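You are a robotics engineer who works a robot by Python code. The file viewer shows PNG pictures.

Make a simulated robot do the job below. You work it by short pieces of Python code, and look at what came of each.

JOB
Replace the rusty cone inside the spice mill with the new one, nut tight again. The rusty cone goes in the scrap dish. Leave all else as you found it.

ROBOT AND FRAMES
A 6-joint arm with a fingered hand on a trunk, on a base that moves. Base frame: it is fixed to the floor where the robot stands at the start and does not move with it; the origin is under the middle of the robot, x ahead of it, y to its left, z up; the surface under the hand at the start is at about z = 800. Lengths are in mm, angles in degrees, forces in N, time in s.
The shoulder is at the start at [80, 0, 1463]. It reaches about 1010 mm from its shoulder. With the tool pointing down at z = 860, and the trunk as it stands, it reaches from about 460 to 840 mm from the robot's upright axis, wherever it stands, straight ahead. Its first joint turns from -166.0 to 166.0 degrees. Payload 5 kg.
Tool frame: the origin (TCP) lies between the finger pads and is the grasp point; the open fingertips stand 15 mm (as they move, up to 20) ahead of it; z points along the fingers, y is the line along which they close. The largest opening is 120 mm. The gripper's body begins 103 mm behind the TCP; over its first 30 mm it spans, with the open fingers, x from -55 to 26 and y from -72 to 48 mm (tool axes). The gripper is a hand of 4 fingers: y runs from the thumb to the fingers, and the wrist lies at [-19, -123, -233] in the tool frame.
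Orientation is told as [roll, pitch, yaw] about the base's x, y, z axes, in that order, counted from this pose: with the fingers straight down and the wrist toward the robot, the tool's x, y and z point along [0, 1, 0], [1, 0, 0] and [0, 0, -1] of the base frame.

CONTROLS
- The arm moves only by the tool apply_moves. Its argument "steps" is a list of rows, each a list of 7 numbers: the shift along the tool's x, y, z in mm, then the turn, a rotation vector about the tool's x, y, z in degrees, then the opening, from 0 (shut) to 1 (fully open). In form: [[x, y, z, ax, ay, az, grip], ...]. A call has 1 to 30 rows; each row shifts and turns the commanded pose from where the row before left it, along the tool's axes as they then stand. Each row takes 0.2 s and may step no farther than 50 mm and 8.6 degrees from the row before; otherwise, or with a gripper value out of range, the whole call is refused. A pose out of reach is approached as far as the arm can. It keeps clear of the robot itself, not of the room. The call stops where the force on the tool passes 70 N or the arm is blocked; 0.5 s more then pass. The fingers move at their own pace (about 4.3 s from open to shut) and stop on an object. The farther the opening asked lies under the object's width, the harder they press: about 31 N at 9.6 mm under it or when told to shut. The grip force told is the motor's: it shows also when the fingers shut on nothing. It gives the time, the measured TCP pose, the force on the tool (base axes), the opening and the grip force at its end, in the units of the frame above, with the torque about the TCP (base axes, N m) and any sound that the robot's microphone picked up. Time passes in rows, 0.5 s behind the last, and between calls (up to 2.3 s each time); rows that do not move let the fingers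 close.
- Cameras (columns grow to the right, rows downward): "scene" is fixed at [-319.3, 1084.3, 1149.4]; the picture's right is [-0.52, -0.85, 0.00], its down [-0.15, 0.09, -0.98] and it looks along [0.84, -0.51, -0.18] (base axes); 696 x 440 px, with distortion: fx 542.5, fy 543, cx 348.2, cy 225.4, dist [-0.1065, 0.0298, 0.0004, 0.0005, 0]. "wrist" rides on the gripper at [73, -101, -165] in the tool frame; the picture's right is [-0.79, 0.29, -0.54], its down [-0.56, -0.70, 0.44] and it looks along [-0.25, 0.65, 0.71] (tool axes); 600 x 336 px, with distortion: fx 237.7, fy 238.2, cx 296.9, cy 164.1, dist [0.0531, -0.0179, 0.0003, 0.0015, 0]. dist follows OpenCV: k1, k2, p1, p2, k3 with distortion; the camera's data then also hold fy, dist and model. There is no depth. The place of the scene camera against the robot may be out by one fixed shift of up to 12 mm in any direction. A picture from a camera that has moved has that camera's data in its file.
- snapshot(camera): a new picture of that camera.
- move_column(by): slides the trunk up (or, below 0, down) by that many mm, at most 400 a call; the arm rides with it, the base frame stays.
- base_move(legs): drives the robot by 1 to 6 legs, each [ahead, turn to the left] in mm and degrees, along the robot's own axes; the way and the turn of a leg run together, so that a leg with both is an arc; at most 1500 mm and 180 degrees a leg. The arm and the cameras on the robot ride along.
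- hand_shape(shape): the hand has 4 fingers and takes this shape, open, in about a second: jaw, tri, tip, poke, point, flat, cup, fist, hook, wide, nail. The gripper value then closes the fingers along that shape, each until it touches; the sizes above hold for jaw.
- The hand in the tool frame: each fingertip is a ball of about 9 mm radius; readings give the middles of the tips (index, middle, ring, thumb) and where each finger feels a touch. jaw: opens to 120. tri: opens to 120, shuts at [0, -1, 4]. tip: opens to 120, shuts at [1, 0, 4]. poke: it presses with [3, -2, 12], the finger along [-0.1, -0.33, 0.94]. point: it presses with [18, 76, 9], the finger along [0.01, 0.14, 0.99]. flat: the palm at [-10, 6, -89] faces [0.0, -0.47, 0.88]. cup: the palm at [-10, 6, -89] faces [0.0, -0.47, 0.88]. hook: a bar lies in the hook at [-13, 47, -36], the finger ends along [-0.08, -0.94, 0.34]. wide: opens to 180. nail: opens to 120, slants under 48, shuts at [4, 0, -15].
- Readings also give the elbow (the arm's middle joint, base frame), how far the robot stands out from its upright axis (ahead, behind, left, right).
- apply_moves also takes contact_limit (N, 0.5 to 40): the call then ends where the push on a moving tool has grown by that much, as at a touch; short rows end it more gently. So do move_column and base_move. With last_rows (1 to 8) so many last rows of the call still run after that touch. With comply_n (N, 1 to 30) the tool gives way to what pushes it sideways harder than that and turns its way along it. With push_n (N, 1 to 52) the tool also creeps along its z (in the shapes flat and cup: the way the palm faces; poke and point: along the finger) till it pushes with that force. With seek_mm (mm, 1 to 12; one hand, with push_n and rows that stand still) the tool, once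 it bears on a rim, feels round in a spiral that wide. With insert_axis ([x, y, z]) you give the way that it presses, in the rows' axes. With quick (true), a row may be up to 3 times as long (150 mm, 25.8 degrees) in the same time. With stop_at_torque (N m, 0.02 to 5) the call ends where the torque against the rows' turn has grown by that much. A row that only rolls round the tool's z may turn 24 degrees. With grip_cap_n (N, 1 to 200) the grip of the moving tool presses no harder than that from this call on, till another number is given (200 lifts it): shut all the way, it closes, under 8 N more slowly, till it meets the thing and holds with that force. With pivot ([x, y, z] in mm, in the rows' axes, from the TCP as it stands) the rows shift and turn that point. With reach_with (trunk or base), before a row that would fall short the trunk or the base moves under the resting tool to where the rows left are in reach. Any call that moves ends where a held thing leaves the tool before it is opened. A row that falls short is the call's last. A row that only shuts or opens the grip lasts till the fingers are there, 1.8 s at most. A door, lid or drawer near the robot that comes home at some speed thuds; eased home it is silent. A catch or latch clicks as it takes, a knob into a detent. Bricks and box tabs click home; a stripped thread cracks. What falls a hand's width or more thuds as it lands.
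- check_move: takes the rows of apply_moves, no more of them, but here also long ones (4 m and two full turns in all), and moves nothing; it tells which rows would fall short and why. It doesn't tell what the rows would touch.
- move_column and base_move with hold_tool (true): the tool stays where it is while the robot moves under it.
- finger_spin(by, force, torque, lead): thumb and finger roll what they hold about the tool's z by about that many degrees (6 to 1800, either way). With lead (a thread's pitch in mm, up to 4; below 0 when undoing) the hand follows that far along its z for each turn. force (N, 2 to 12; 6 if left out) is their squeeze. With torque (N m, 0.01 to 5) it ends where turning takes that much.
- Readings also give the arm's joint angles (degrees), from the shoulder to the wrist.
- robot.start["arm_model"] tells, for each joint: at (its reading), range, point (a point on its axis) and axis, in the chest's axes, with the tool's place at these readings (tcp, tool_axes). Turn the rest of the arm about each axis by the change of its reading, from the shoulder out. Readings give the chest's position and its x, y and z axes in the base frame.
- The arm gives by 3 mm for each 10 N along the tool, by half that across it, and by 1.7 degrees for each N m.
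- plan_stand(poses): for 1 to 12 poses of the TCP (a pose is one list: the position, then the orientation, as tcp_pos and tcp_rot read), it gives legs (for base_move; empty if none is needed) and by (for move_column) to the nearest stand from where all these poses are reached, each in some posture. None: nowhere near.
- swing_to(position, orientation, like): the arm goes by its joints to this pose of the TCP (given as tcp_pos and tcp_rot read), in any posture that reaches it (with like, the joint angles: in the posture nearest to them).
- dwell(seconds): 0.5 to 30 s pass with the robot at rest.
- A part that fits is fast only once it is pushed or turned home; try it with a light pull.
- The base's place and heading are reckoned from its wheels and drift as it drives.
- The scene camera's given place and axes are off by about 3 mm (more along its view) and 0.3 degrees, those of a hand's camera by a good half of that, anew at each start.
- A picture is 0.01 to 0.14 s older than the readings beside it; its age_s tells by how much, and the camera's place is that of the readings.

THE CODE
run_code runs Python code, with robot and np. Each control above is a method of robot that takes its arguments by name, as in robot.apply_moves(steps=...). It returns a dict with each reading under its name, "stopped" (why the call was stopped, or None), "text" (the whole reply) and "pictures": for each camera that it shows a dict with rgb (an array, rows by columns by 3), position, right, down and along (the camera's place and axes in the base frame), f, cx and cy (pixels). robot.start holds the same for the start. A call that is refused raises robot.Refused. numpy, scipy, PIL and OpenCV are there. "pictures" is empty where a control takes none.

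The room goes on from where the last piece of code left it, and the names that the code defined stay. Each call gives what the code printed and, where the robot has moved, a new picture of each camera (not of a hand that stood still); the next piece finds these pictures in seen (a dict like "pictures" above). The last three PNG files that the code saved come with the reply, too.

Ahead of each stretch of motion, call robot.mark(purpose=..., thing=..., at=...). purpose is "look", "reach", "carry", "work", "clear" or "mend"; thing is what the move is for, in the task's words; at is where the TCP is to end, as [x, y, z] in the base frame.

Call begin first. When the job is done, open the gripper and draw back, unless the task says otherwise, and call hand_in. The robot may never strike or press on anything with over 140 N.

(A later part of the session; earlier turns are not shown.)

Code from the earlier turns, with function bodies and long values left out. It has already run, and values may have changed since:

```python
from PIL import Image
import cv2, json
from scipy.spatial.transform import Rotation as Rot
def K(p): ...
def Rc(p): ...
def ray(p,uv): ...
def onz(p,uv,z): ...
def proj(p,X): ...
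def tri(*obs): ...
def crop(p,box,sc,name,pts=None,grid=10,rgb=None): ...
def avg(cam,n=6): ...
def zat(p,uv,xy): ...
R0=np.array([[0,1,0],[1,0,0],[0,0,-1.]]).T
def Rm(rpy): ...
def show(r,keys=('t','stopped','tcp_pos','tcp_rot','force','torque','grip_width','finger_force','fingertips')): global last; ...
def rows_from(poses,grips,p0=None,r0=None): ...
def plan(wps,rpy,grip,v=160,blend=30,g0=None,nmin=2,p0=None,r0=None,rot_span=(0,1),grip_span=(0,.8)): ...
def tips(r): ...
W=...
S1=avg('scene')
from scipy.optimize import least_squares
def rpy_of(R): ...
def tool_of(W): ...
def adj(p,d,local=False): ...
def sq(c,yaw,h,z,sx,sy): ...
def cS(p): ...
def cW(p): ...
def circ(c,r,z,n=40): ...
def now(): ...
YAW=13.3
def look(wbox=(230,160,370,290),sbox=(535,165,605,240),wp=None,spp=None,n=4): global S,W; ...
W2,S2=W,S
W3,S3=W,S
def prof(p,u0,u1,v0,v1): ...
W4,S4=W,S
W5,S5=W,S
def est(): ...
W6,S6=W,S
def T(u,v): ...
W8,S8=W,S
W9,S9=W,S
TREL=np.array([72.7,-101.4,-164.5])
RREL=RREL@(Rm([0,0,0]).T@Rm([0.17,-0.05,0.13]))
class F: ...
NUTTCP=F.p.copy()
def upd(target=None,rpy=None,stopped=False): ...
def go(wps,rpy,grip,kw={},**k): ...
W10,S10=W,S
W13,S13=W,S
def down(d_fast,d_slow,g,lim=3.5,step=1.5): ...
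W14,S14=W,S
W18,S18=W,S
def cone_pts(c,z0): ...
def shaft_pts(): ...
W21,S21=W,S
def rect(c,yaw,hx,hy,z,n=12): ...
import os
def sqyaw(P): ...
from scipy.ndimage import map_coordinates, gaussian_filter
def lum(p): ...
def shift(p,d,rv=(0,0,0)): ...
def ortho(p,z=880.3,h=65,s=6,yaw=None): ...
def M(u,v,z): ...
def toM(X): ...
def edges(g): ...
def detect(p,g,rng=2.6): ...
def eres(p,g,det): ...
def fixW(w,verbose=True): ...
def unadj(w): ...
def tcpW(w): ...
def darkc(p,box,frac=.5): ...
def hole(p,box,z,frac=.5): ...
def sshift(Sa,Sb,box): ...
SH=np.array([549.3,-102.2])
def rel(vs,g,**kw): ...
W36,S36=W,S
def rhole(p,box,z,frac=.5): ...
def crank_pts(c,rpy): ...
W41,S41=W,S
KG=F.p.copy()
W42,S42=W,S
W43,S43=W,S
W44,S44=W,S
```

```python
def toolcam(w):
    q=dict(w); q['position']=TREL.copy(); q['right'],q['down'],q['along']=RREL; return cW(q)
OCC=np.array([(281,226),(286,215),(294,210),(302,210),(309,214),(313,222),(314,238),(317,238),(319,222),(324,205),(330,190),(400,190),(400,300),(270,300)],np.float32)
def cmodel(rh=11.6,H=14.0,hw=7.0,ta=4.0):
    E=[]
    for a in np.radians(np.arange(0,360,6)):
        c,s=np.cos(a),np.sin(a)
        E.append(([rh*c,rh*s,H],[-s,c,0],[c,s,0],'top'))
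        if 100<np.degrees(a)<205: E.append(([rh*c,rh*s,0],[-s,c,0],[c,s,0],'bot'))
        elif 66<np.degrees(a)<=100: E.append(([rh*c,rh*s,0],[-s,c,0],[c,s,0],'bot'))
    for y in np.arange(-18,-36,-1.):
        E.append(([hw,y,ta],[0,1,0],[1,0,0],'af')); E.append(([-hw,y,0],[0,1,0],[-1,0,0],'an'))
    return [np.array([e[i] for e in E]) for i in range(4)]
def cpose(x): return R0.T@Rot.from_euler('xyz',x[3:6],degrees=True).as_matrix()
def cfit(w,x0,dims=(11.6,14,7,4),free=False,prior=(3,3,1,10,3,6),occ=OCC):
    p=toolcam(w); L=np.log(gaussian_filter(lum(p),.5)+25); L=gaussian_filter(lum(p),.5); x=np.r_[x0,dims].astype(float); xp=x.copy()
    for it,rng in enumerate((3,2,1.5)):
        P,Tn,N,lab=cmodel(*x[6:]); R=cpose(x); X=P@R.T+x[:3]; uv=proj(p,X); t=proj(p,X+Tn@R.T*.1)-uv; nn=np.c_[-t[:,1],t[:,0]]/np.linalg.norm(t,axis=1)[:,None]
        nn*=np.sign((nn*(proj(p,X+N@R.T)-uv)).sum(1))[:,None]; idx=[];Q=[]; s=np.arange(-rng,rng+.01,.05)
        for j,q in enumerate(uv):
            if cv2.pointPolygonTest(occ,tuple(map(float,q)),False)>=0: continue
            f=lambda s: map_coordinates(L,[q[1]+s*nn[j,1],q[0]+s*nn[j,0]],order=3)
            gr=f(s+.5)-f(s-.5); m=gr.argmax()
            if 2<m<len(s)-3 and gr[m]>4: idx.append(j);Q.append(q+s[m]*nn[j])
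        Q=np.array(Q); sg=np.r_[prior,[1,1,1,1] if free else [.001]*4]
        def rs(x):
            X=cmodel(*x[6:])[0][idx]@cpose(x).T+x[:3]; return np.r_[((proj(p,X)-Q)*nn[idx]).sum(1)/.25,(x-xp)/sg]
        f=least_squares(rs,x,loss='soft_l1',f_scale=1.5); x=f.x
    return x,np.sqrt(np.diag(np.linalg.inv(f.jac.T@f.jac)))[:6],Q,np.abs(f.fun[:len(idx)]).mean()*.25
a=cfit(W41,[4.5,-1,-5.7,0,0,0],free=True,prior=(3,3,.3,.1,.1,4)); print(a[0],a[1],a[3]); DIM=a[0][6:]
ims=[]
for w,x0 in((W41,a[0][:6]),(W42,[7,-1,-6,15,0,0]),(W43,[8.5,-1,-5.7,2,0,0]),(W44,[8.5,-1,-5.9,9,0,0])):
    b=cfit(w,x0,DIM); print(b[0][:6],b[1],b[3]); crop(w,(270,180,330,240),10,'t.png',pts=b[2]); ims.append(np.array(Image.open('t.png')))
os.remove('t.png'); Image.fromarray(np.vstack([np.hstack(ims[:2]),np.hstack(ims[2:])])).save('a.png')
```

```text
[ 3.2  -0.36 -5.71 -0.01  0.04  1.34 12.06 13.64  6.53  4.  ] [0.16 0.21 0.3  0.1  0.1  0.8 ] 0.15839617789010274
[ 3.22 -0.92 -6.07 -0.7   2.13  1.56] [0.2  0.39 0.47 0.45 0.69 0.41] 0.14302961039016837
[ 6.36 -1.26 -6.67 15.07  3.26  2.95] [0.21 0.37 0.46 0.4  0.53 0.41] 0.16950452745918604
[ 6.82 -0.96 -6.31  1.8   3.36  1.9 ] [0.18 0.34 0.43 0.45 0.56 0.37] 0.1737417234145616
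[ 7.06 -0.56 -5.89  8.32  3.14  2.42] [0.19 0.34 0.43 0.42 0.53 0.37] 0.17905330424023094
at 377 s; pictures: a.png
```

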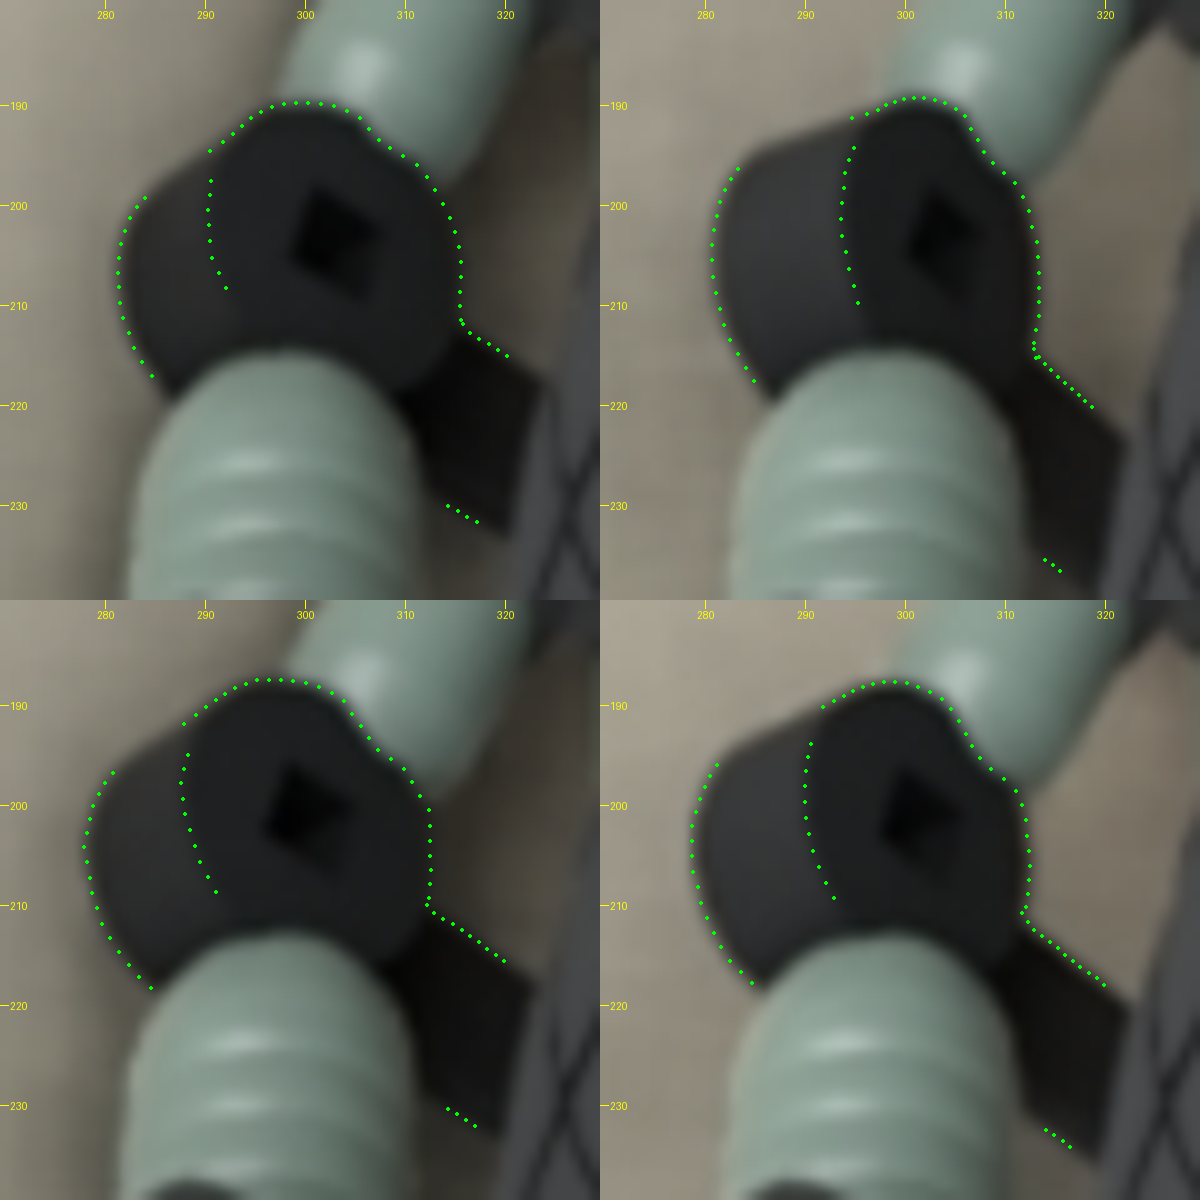

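```python
def ctarget(x,z,xy=SH):
    Rw=Rot.from_euler('z',YAW,degrees=True)*Rot.from_euler('xyz',x[3:6],degrees=True).inv(); rpy=Rw.as_euler('xyz',degrees=True)
    return np.array([*xy,z])-Rm(rpy)@np.array(x[:3]),rpy
p_,rpy=ctarget([7.06,-.3,-5.8,8.3,1,2],968); print(p_,rpy)
r=go([(*F.p[:2],985),(*p_[:2],1000),p_],rpy,0,v=170,blend=100,rot_span=(.05,.8))
look(wbox=(250,165,400,290),sbox=(540,170,600,225)); W45,S45=W,S
OCC2=np.array([(281,226),(286,215),(294,210),(302,210),(309,214),(313,222),(314,238),(317,238),(319,222),(324,205),(316,200),(305,200),(300,188),(310,180),(400,180),(400,300),(270,300)],np.float32)
a=cfit(W41,[3.2,-.4,-5.7,0,0,0],free=True,prior=(3,3,.3,.1,.1,4),occ=OCC2); print(a[0],a[1],a[3]); DIM=a[0][6:]
for w,x0 in((W41,a[0][:6]),(W43,[7,-.5,-5.7,2,0,0]),(W44,[7,-.5,-5.8,8,0,0]),(W45,[7,-.5,-5.8,8,0,0])):
    b=cfit(w,x0,DIM,occ=OCC2,prior=(3,3,.4,10,3,6)); print(b[0][:6],b[1],b[3])
w=fixW(W45); p,rp=tcpW(w); print(p,rp,'hub bottom',p+Rm(rp)@b[0][:3],Rot.from_matrix(Rm(rp)@cpose(b[0])).as_euler('xyz',degrees=True))
```

```text
[ 551.25 -109.78  963.28] [-8.26 -1.28 11.46]
t: 382.2
tcp_pos: [550.3, -109.1, 965.2]
tcp_rot: [-8.2, -1.1, 11.2]
force: [0.4, -0.5, -0.2]
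torque: [0.01, -0.03, 0.0]
grip_width: 15.0
finger_force: 29.9
shape: nail
fingertips: [[4.0, 16.0, -15.0], [-11.8, -2.9, -68.8], [-32.6, -5.0, -78.0], [2.9, -19.1, -17.7]]
touch: [[5.9, 10.0, -12.5], -, -, [6.4, -13.4, -11.2]]
joint angles: [19.5, 1.6, 0.0, 118.7, 12.6, -83.3, -30.6]
joints allow a turn about the tool's z of: [110.0, -60.0]
meas [ 550.19 -109.2   963.96] [-8.12 -1.14 11.2 ] filt [ 550.79 -109.53  963.58]
settled [ 550.09 -109.31  962.72] [-8.04 -1.19 11.19]
[ 3.22 -0.27 -5.7  -0.02  0.01  1.17 12.08 13.75  6.54  3.96] [0.16 0.22 0.3  0.1  0.1  0.8 ] 0.11193601419075332
[ 3.11 -0.49 -5.7  -0.56  1.16  1.28] [0.16 0.29 0.32 0.45 0.78 0.42] 0.10248200780090157
[ 6.66 -0.53 -5.88  1.83  2.54  1.63] [0.15 0.26 0.32 0.45 0.62 0.39] 0.13411969273330301
[ 7.04 -0.18 -5.73  8.49  1.99  1.89] [0.15 0.26 0.31 0.42 0.58 0.36] 0.10056094238084433
[ 6.38  0.29 -5.17  8.45  1.5   3.98] [0.19 0.34 0.41 0.41 0.64 0.4 ] 0.12365993296696191
[ 550.64 -109.8   963.13] [-8.23 -1.18 11.19] hub bottom [ 549.48 -102.84  967.34] [ 0.15  0.88 14.91]
at 382 s; pictures: scene, wrist, a.png, b.png
```

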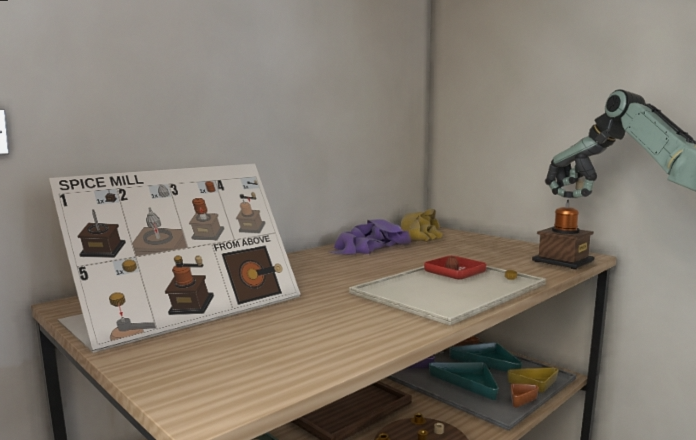

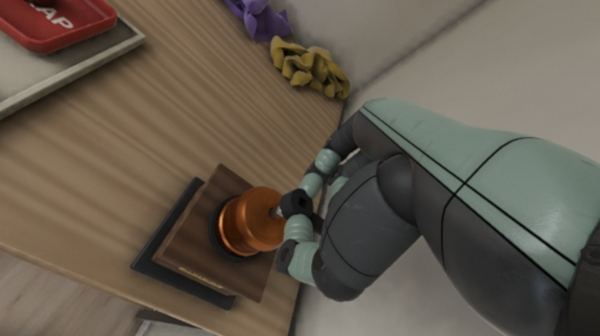

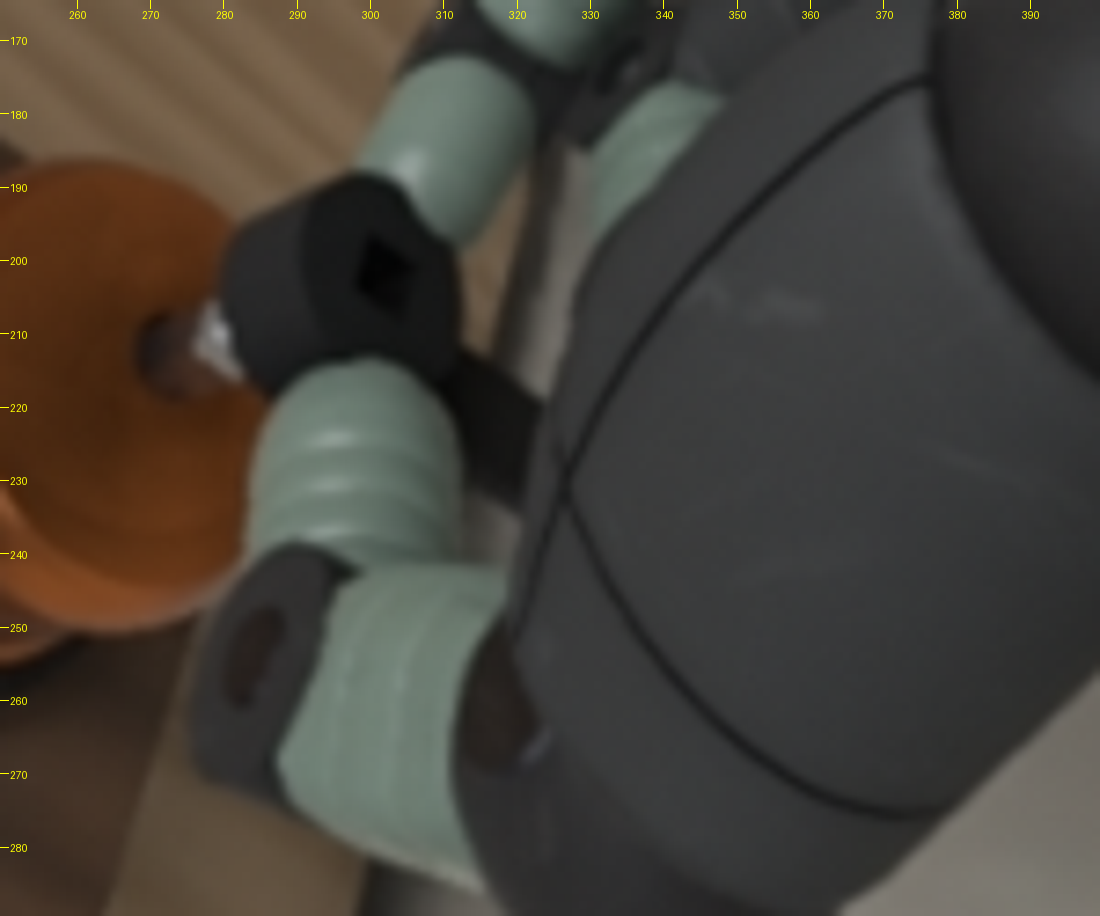

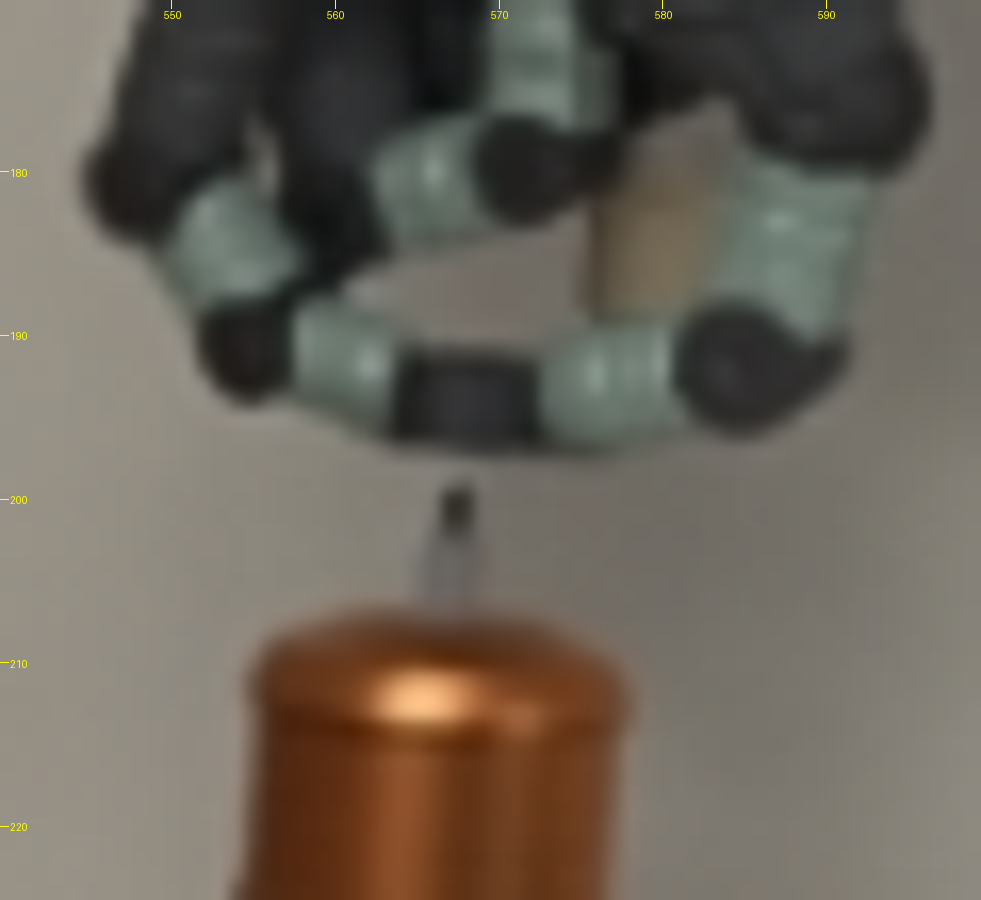

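```python
S=cS(avg('scene',8))
def vedge(p,u0,u1,v0,v1):
    a=lum(p)[v0:v1+1,u0:u1+1].mean(1); t=(a-a[0])/(a[-1]-a[0]); return v1+.5-t.sum()
vt=vedge(S,566,570,188,193); vb=(vedge(S,564,565,195,199)+vedge(S,570,571,195,199))/2
print(vt,vb,zat(S,(568,(vt+vb)/2),SH))
print(lum(S)[196:204,564:571].round(0))
x=b[0]; Rw=Rm(rp)@cpose(x); c=p+Rm(rp)@x[:3]+Rw@[0,0,x[7]/2]; zc=zat(S,(568,(vt+vb)/2),SH)[2]
d=c-w['position']; c2=w['position']+d*(zc-w['position'][2])/d[2]; print(c,c2, c2-Rw@[0,0,x[7]/2])
print('housing hole',onz(w,(272.8,212.8),942.3), 'square corners',[onz(w,u,953.5) for u in[(278.2,205.7),(276,212),(282.3,216.2)]])
P=crank_pts(c2-Rw@[0,0,7.25],Rot.from_matrix(Rw).as_euler('xyz',degrees=True))
crop(S,(555,175,595,210),25,'a.png',pts=proj(S,np.vstack([P,[[*SH,963.3]]])))
crop(S1,(555,185,595,220),25,'b.png',pts=proj(cS(S1),crank_pts([*SH,942.5],[0,0,YAW])))
crop(W45,(260,180,330,240),15,'c.png',pts=proj(w,np.vstack([[sq(SH,YAW,3.3,z,a,b_) for a in(-1,1) for b_ in(-1,1) for z in(953.5,c2[2]+7)],circ(SH,5,942.3,16)])))
```

```text
190.89802786038504 197.10849963045086 [ 548.22 -102.99  976.39]
[[ 39.  40.  46.  51.  49.  45.  44.]
 [ 91.  87.  84.  77.  67.  61.  58.]
 [126. 125. 124. 120. 114. 109. 103.]
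 [127. 128. 127. 109.  98. 115. 111.]
 [127. 128. 117.  58.  61. 105. 110.]
 [129. 128. 114.  56.  61. 106. 111.]
 [129. 129. 105.  74.  76. 105. 111.]
 [129. 124. 103.  96.  92. 103. 110.]]
[ 549.58 -102.83  974.21] [ 547.71 -101.8   976.39] [ 547.6  -101.81  969.51]
housing hole [ 550.27 -101.95  942.3 ] square corners [array([551.47, -98.17, 953.5 ]), array([545.28, -99.69, 953.5 ]), array([ 547.08, -106.7 ,  953.5 ])]
at 382 s; pictures: a.png, b.png, c.png
```

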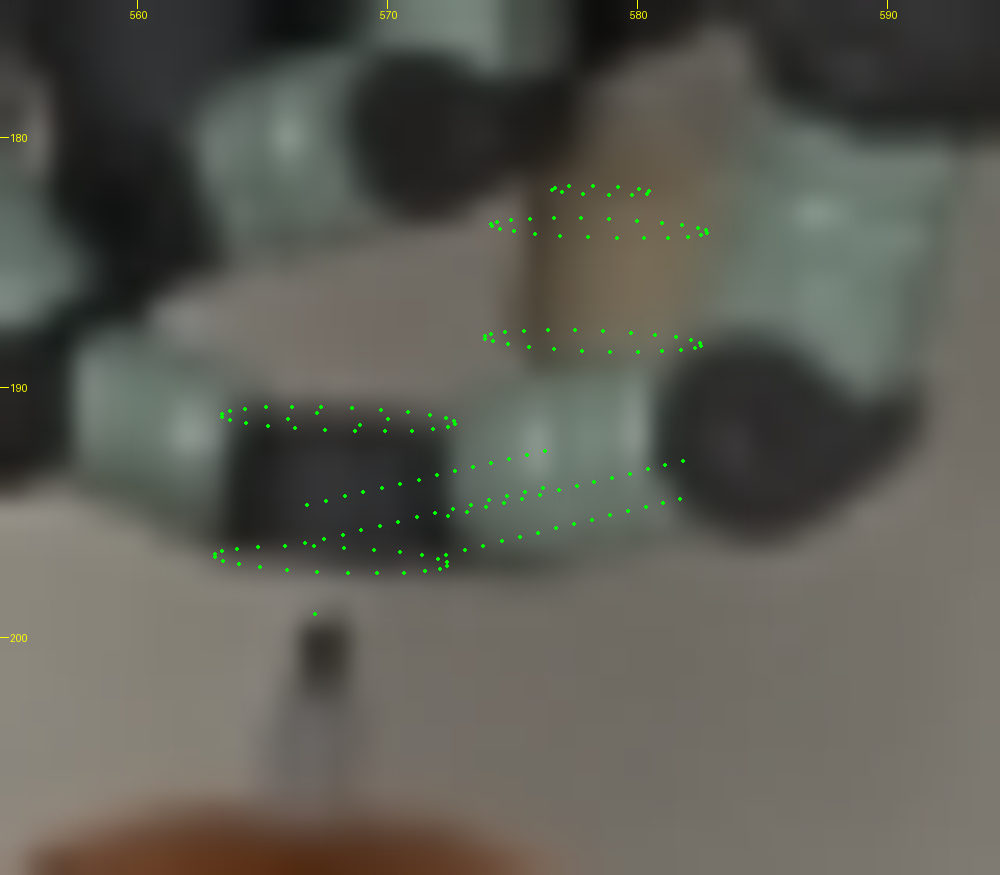

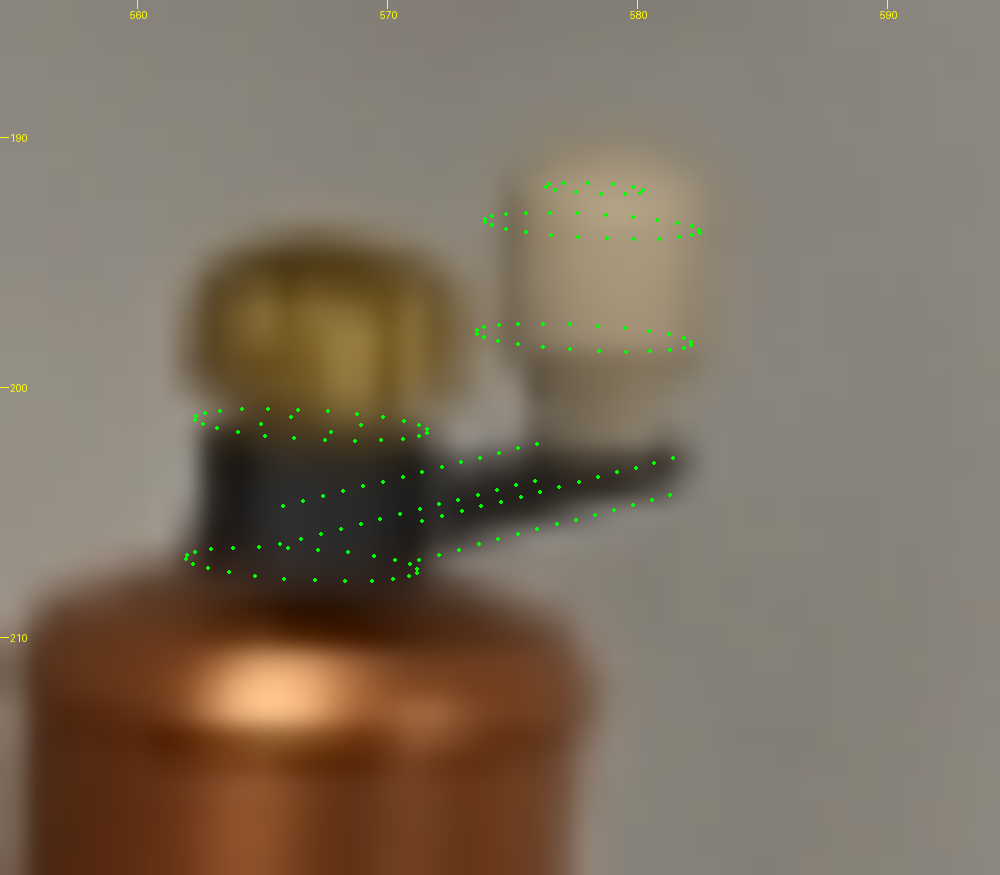

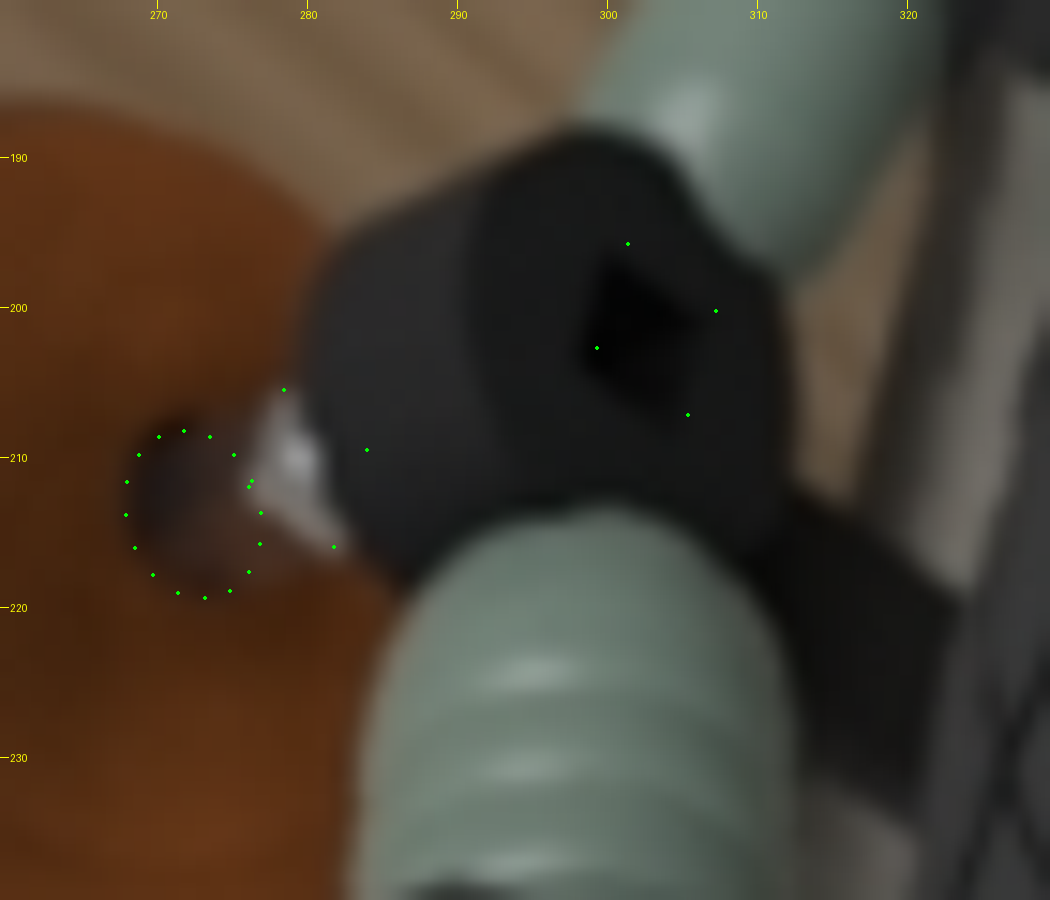

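```python
r1=F.r+[0,0,-1.5]; q=F.p+[.75,.2,0]
poses=[((F.p+q)/2-[0,0,.5],Rm((F.r+r1)/2)),(q-[0,0,1.5],Rm(r1))]+[(q-[0,0,1.5+1.5*k],Rm(r1)) for k in range(1,20)]
r=show(robot.apply_moves(steps=rows_from(poses,[0]*len(poses),F.p,F.r),contact_limit=4)); upd(poses[-1][0],r1,bool(r['stopped']))
look(wbox=(250,165,400,290),sbox=(540,170,600,225)); W46,S46=W,S
```

```text
t: 386.7
tcp_pos: [550.9, -109.4, 939.6]
tcp_rot: [-8.1, -1.2, 10.1]
force: [-0.6, -0.9, 1.5]
torque: [0.05, -0.03, -0.01]
grip_width: 15.0
finger_force: 30.2
shape: nail
fingertips: [[5.4, 15.3, -15.1], [-11.8, -2.9, -68.8], [-32.6, -5.0, -78.0], [2.9, -19.1, -17.7]]
touch: [[6.5, 10.1, -11.7], -, -, [7.6, -13.6, -12.6]]
joint angles: [19.2, 0.3, 0.0, 115.4, 12.1, -78.5, -30.4]
joints allow a turn about the tool's z of: [110.0, -70.0]
stopped in row 20: the force on the tool changed by as much as was asked; the commanded pose now lies on the row's line, as far along as the tool got
meas [ 551.45 -109.95  937.97] [-8.05 -1.25 10.13] filt [ 551.49 -109.65  937.95]
settled [ 552.01 -110.5   936.34] [-8.   -1.29 10.16]
at 387 s; pictures: scene, wrist, a.png, b.png
```

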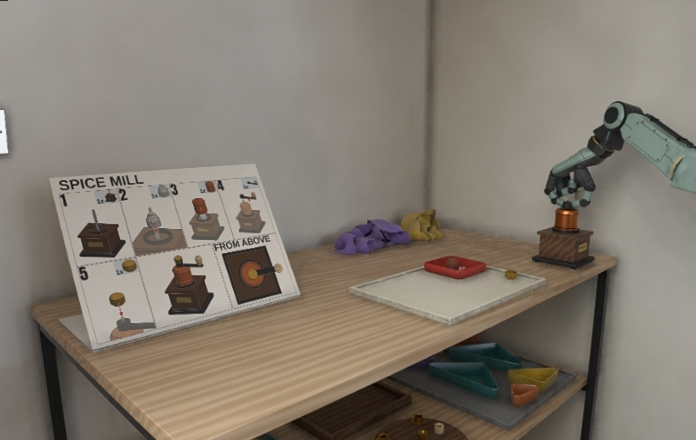

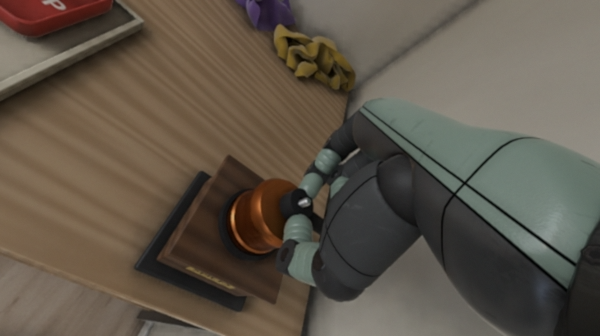

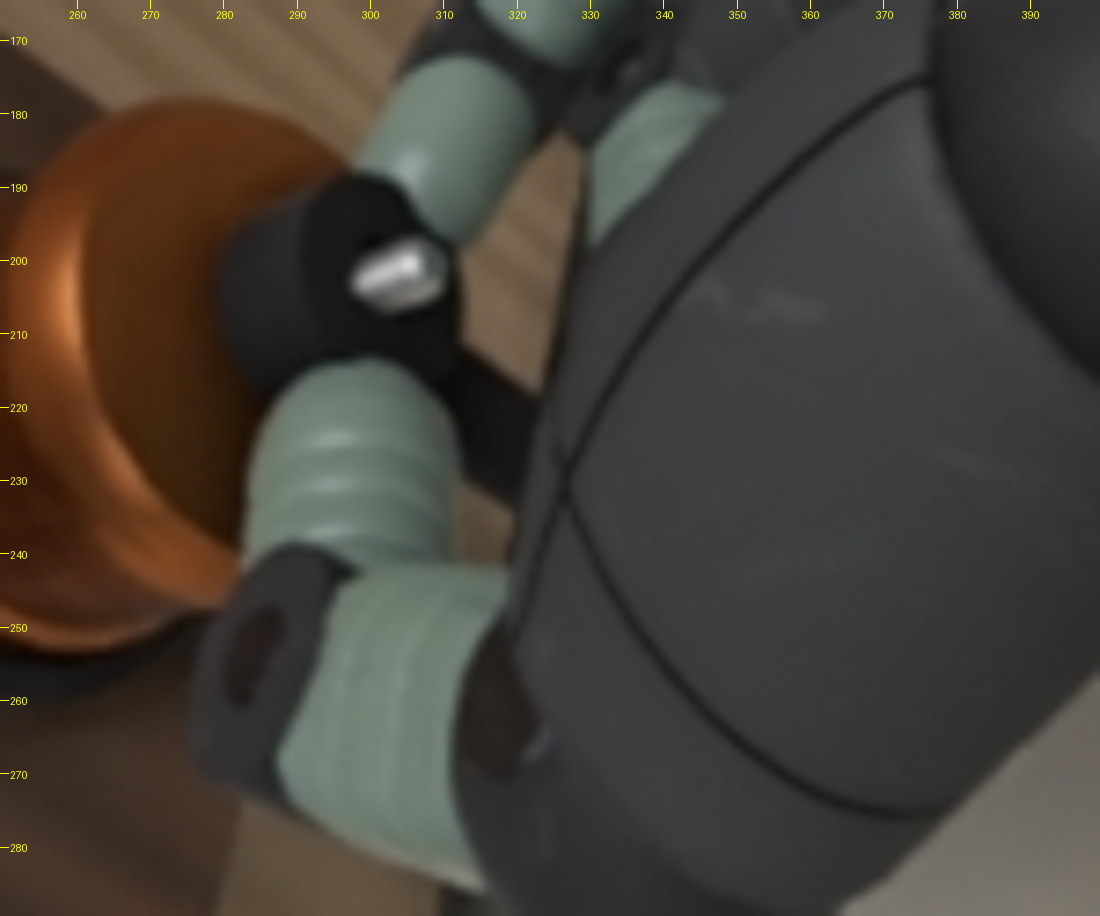

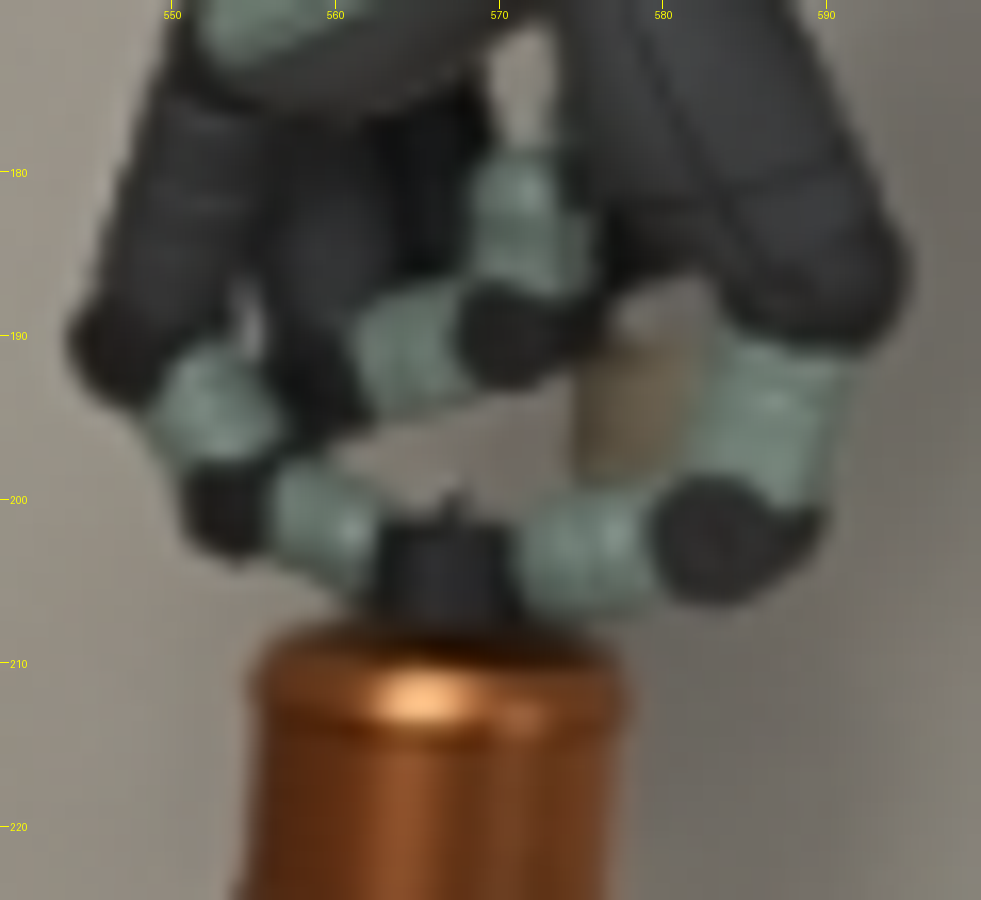

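```python
robot.mark(purpose='clear',thing='crank',at=[551.5,-109,1000])
r=show(robot.apply_moves(steps=[[0,0,0,0,0,0,.32]],grip_cap_n=200))
robot.mark(purpose='reach',thing='nut',at=[*map(float,NUTTCP)])
r=go([(551.5,-108,1015),(*NUTTCP[:2],990),(*NUTTCP[:2],870)],[0,0,YAW],.32,v=210,blend=55,rot_span=(.1,.9))
show(robot.hand_shape(shape='tip'))
r=go([(*NUTTCP[:2],842)],[0,0,YAW],.36,v=25)
def nut_pts(c,z): return np.vstack([circ(c,13,z+2.5),circ(c,13,z+14)])
look(sbox=(545,180,595,230),wp=nut_pts(NUTTCP,808)); W47,S47=W,S
w2=fixW(W2); crop(W2,(230,160,370,290),7.7,'c.png',pts=proj(w2,nut_pts(SH,957)))
```

```text
t: 388.3
tcp_pos: [550.7, -108.9, 939.3]
tcp_rot: [-8.2, -1.3, 9.7]
force: [0.2, -0.1, 0.1]
mean force: [0.28, -1.35, 0.7]
torque: [-0.01, -0.04, -0.03]
grip_width: 39.4
finger_force: 0.0
shape: nail
fingertips: [[2.7, 28.6, -15.4], [-12.2, -5.1, -56.0], [-32.3, -7.5, -65.6], [2.4, -30.0, -15.9]]
joint angles: [19.0, 0.2, 0.0, 115.5, 11.6, -78.4, -29.8]
joints allow a turn about the tool's z of: [110.0, -70.0]
t: 391.9
tcp_pos: [493.9, 158.1, 869.7]
tcp_rot: [-0.3, -0.1, 13.2]
force: [0.0, 0.0, -0.3]
torque: [0.02, 0.03, 0.02]
grip_width: 39.0
finger_force: 0.0
shape: nail
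fingertips: [[2.7, 28.6, -15.4], [-12.2, -5.1, -56.0], [-33.2, -7.5, -65.2], [1.4, -28.3, -16.6]]
joint angles: [-20.8, -8.2, 0.0, 112.6, -5.2, -67.8, 7.9]
joints allow a turn about the tool's z of: [90.0, -110.0]
meas [493.92 159.2  869.01] [-0.27 -0.05 13.23] filt [493.59 159.95 869.43]
t: 392.8
tcp_pos: [494.0, 158.0, 869.9]
tcp_rot: [-0.3, -0.1, 13.2]
force: [-0.9, 0.2, -0.1]
torque: [0.0, -0.02, 0.01]
grip_width: 114.7
finger_force: 0.1
shape: tip
fingertips: [[0.5, 66.3, 3.5], [-12.2, -5.1, -56.0], [-33.2, -7.5, -65.2], [1.1, -68.0, 2.7]]
joint angles: [-20.8, -8.2, 0.0, 112.7, -5.2, -67.8, 7.9]
t: 396.4
tcp_pos: [495.0, 160.5, 842.2]
tcp_rot: [-0.3, -0.1, 13.2]
force: [0.1, 0.2, -0.5]
torque: [0.02, 0.0, 0.01]
grip_width: 41.9
finger_force: 0.1
shape: tip
fingertips: [[-0.7, 31.2, 4.8], [-10.7, -5.4, -54.9], [-33.2, -7.5, -65.2], [-0.6, -30.6, 4.7]]
joint angles: [-21.0, -8.5, 0.0, 108.3, -5.5, -63.2, 8.5]
joints allow a turn about the tool's z of: [100.0, -130.0]
meas [494.54 161.03 841.09] [-0.23 -0.1  13.19] filt [493.86 160.79 841.56]
settled [494.09 161.56 839.98] [-0.16 -0.1  13.19]
at 396 s; pictures: scene, wrist, a.png, b.png, c.png
```

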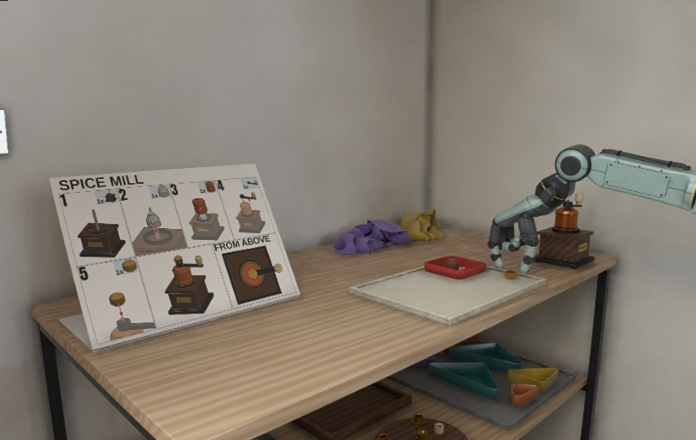

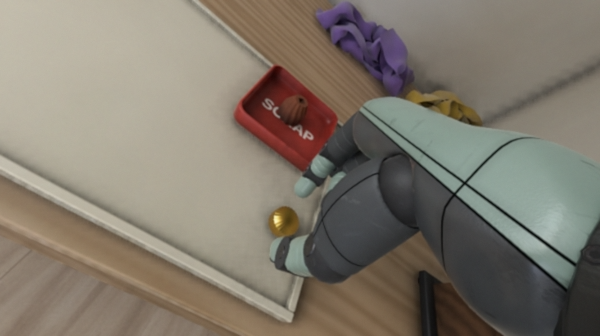

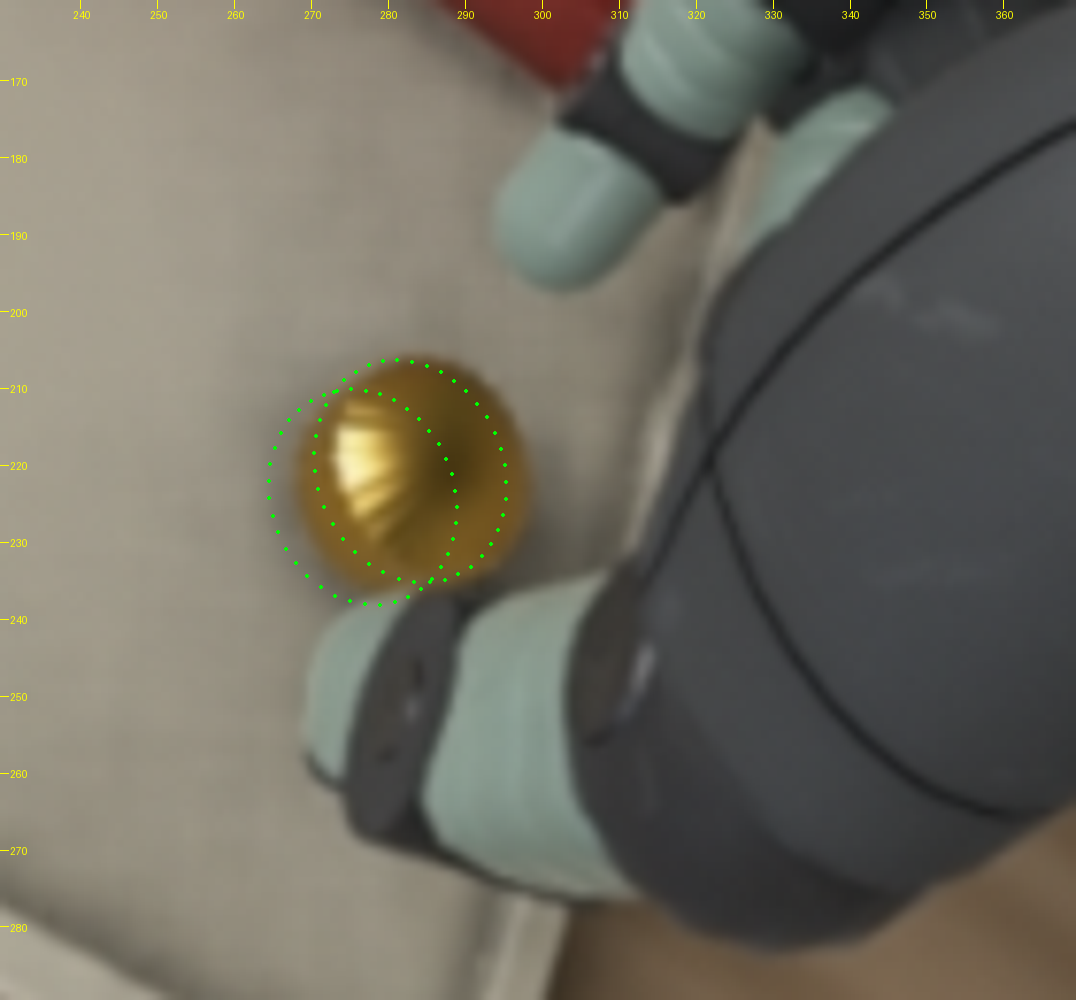

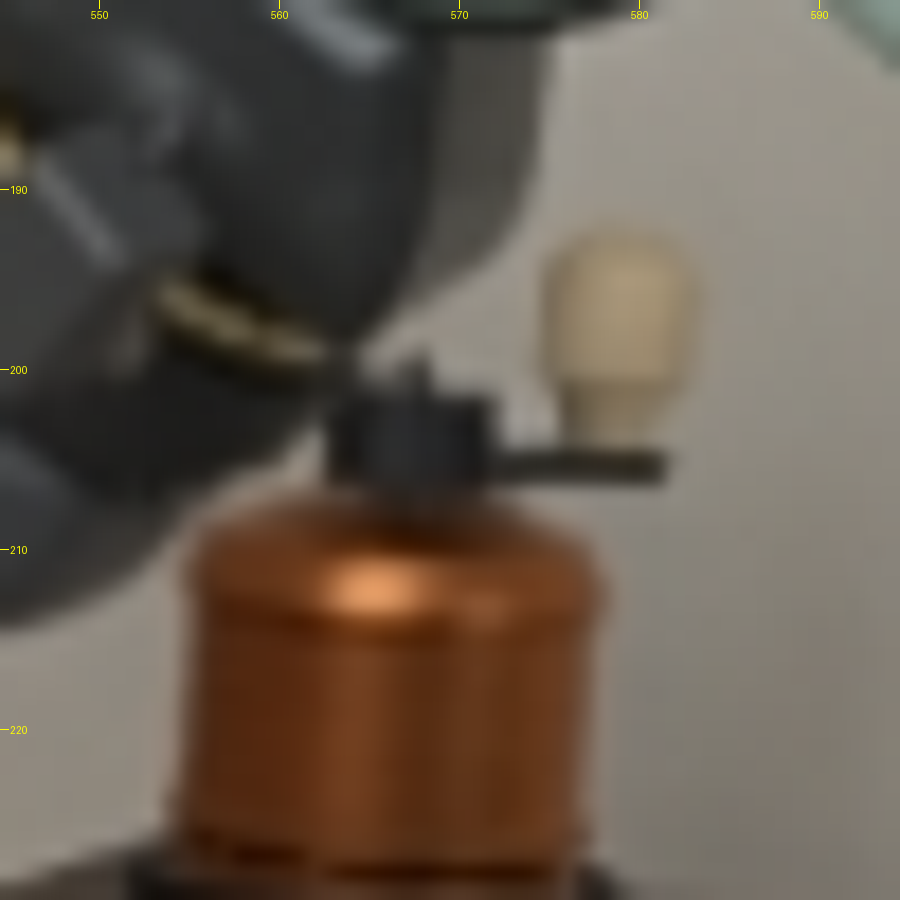

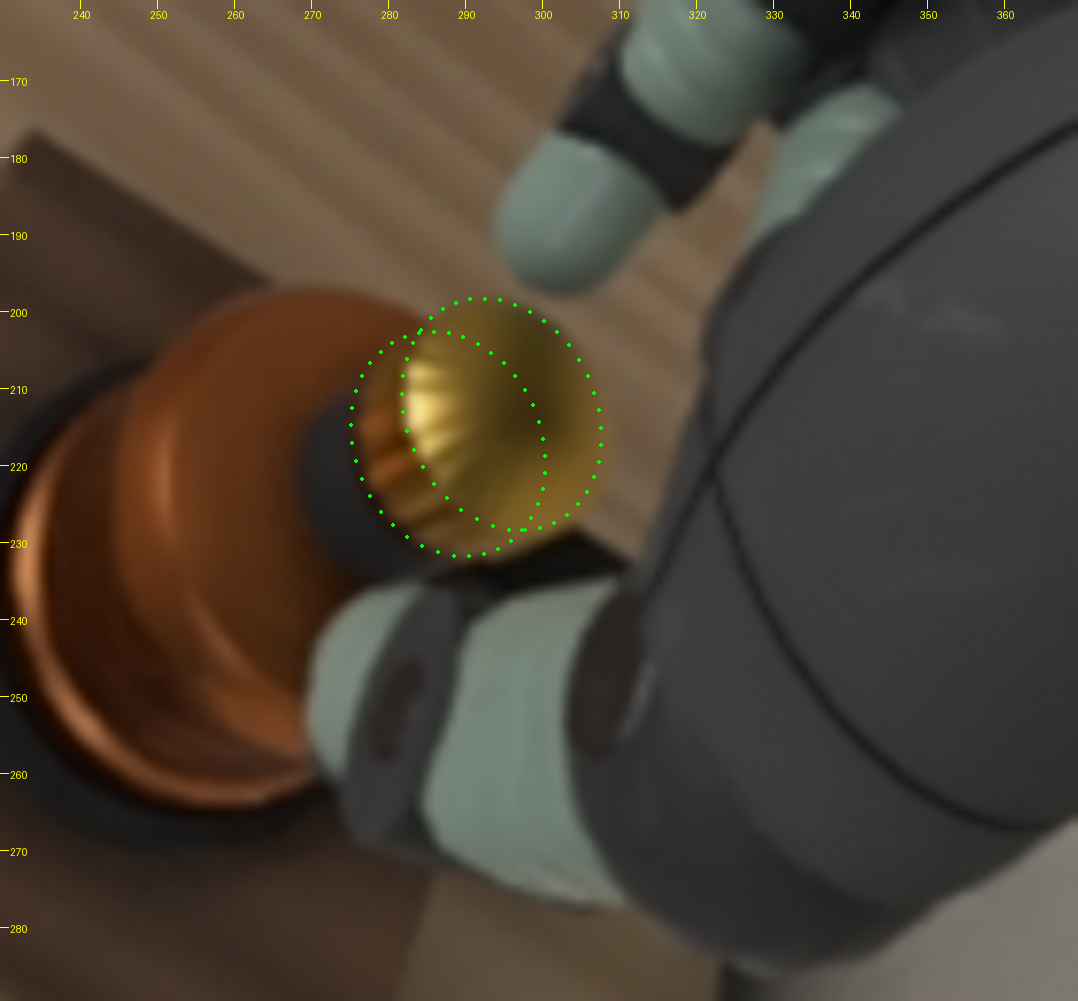

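```python
def yel(p):
    a=p['rgb'].astype(float); return gaussian_filter(a[...,2],.5)
def nutcloud(x,prof):
    r1,z1,z2,r3,z3=prof
    P=np.vstack([circ((0,0),r1-2,0,60),circ((0,0),r1,z1,60),circ((0,0),r1,z2,60),circ((0,0),r3,z3,60)])
    return P@Rot.from_euler('xy',x[3:5],degrees=True).as_matrix().T+x[:3]
def ndet(p,x,prof,angs,rng=4):
    uv=proj(p,nutcloud(x,prof)); L=yel(p); out=[]; s=np.arange(-rng,rng+.01,.05)
    for a in np.radians(angs):
        n=np.array([np.cos(a),-np.sin(a)]); q=uv[(uv@n).argmax()]
        f=lambda s: map_coordinates(L,[q[1]+s*n[1],q[0]+s*n[0]],order=3)
        gr=f(s+.5)-f(s-.5); m=gr.argmax()
        if 2<m<len(s)-3 and gr[m]>3: out.append((q+s[m]*n,n))
    return np.array([o[0] for o in out]),np.array([o[1] for o in out])
def nres(p,x,prof,det): return (proj(p,nutcloud(x,prof))@det[1].T).max(0)-(det[0]*det[1]).sum(1)
allA=np.arange(0,360,15)
views=[(W47,np.arange(-45,226,15)),(W9,np.r_[-45:45:15,120:226:15]),(W13,allA),(W14,allA),(fixW(W10),allA),(fixW(W36),allA),(fixW(W18),allA),(W41,np.arange(-180,70,15)),(S21,allA)]
prof=np.array([13,2.5,14,8,18]); x=np.array([495,158,808,0,0.]); D=np.zeros((len(views),3))
for it in range(3):
    dets=[ndet(shift(v,d),x,prof,a,4 if it==0 else 2) for (v,a),d in zip(views,D)]
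    def rs(y):
        D=y[10:].reshape(-1,3)
        return np.concatenate([nres(shift(v,d),y[:5],y[5:10],de)/.4 for (v,a),d,de in zip(views,D,dets)]+[D.ravel()/.8,(y[5:10]-[13,2.5,14,8,18])/1,y[3:5]/10])
    f=least_squares(rs,np.r_[x,prof,D.ravel()],loss='soft_l1',diff_step=None); x=f.x[:5];prof=f.x[5:10];D=f.x[10:].reshape(-1,3)
print(x,prof);print(D)
ims=[]
for (v,a),d,de in list(zip(views,D,dets)):
    c=de[0].mean(0).round().astype(int); c[0]=max(c[0],26); crop(v,(c[0]-26,c[1]-26,c[0]+26,c[1]+26),7,'t.png',pts=de[0]); ims.append(np.array(Image.open('t.png')))
os.remove('t.png'); Image.fromarray(np.vstack([np.hstack(ims[i:i+3]) for i in(0,3,6)])).save('a.png')
NX=x.copy();PROF=prof.copy()
```

```text
[496.76 158.2  808.31   3.39  -1.57] [13.34  2.88 12.8   7.6  16.95]
[[-0.07 -0.39  0.47]
 [-0.13  0.35  0.89]
 [-0.3   0.64 -0.17]
 [-0.53  0.    0.09]
 [-0.04 -0.33 -1.12]
 [-0.23 -0.19 -0.38]
 [ 0.24 -0.36 -0.67]
 [ 1.5   0.25  0.17]
 [ 0.27  0.1   0.5 ]]
at 396 s; pictures: a.png
```

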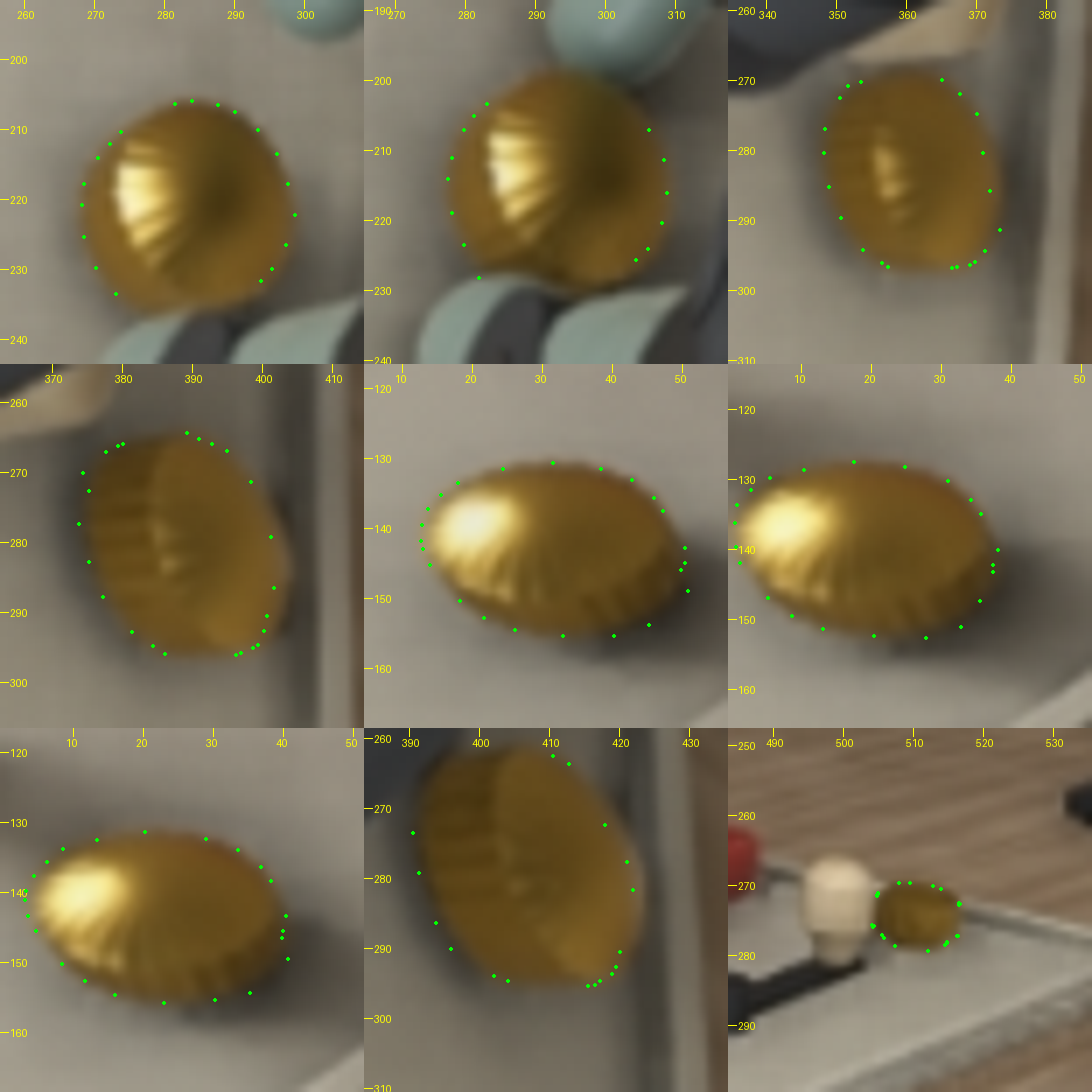

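```python
def tile(items,name,cols):
    ims=[]
    for v,box,sc,pts in items:
        crop(v,box,sc,'t.png',pts=pts); ims.append(np.array(Image.open('t.png')))
    os.remove('t.png'); Image.fromarray(np.vstack([np.hstack(ims[i:i+cols]) for i in range(0,len(ims),cols)])).save(name)
P=nutcloud(NX,PROF)[::3]
tile([(v,(495,260,527,286),18,pp) for v,pp in((S8,None),(S9,None),(S47,None),(S47,proj(S47,P)))],'a.png',2)
tile([(v,(268,192,318,238),9,None) for v in(W2,W3,W4,W6,W8,W9)],'b.png',3)
for v in (W2,W3,W4,W5,W6): print(tcpW(v))
```

```text
(array([ 548.32, -100.78,  970.52]), array([ 0.19,  0.08, 13.13]))
(array([548.47, -98.69, 971.62]), array([-0.47, -0.73, 53.81]))
(array([ 550.02, -100.31,  973.72]), array([-0.81, -0.72, 54.38]))
(array([ 547.75, -100.66,  975.86]), array([-1.67, -1.32, 54.84]))
(array([ 549.15, -100.36,  977.88]), array([-0.46, -0.28, 43.59]))
at 396 s; pictures: a.png, b.png
```

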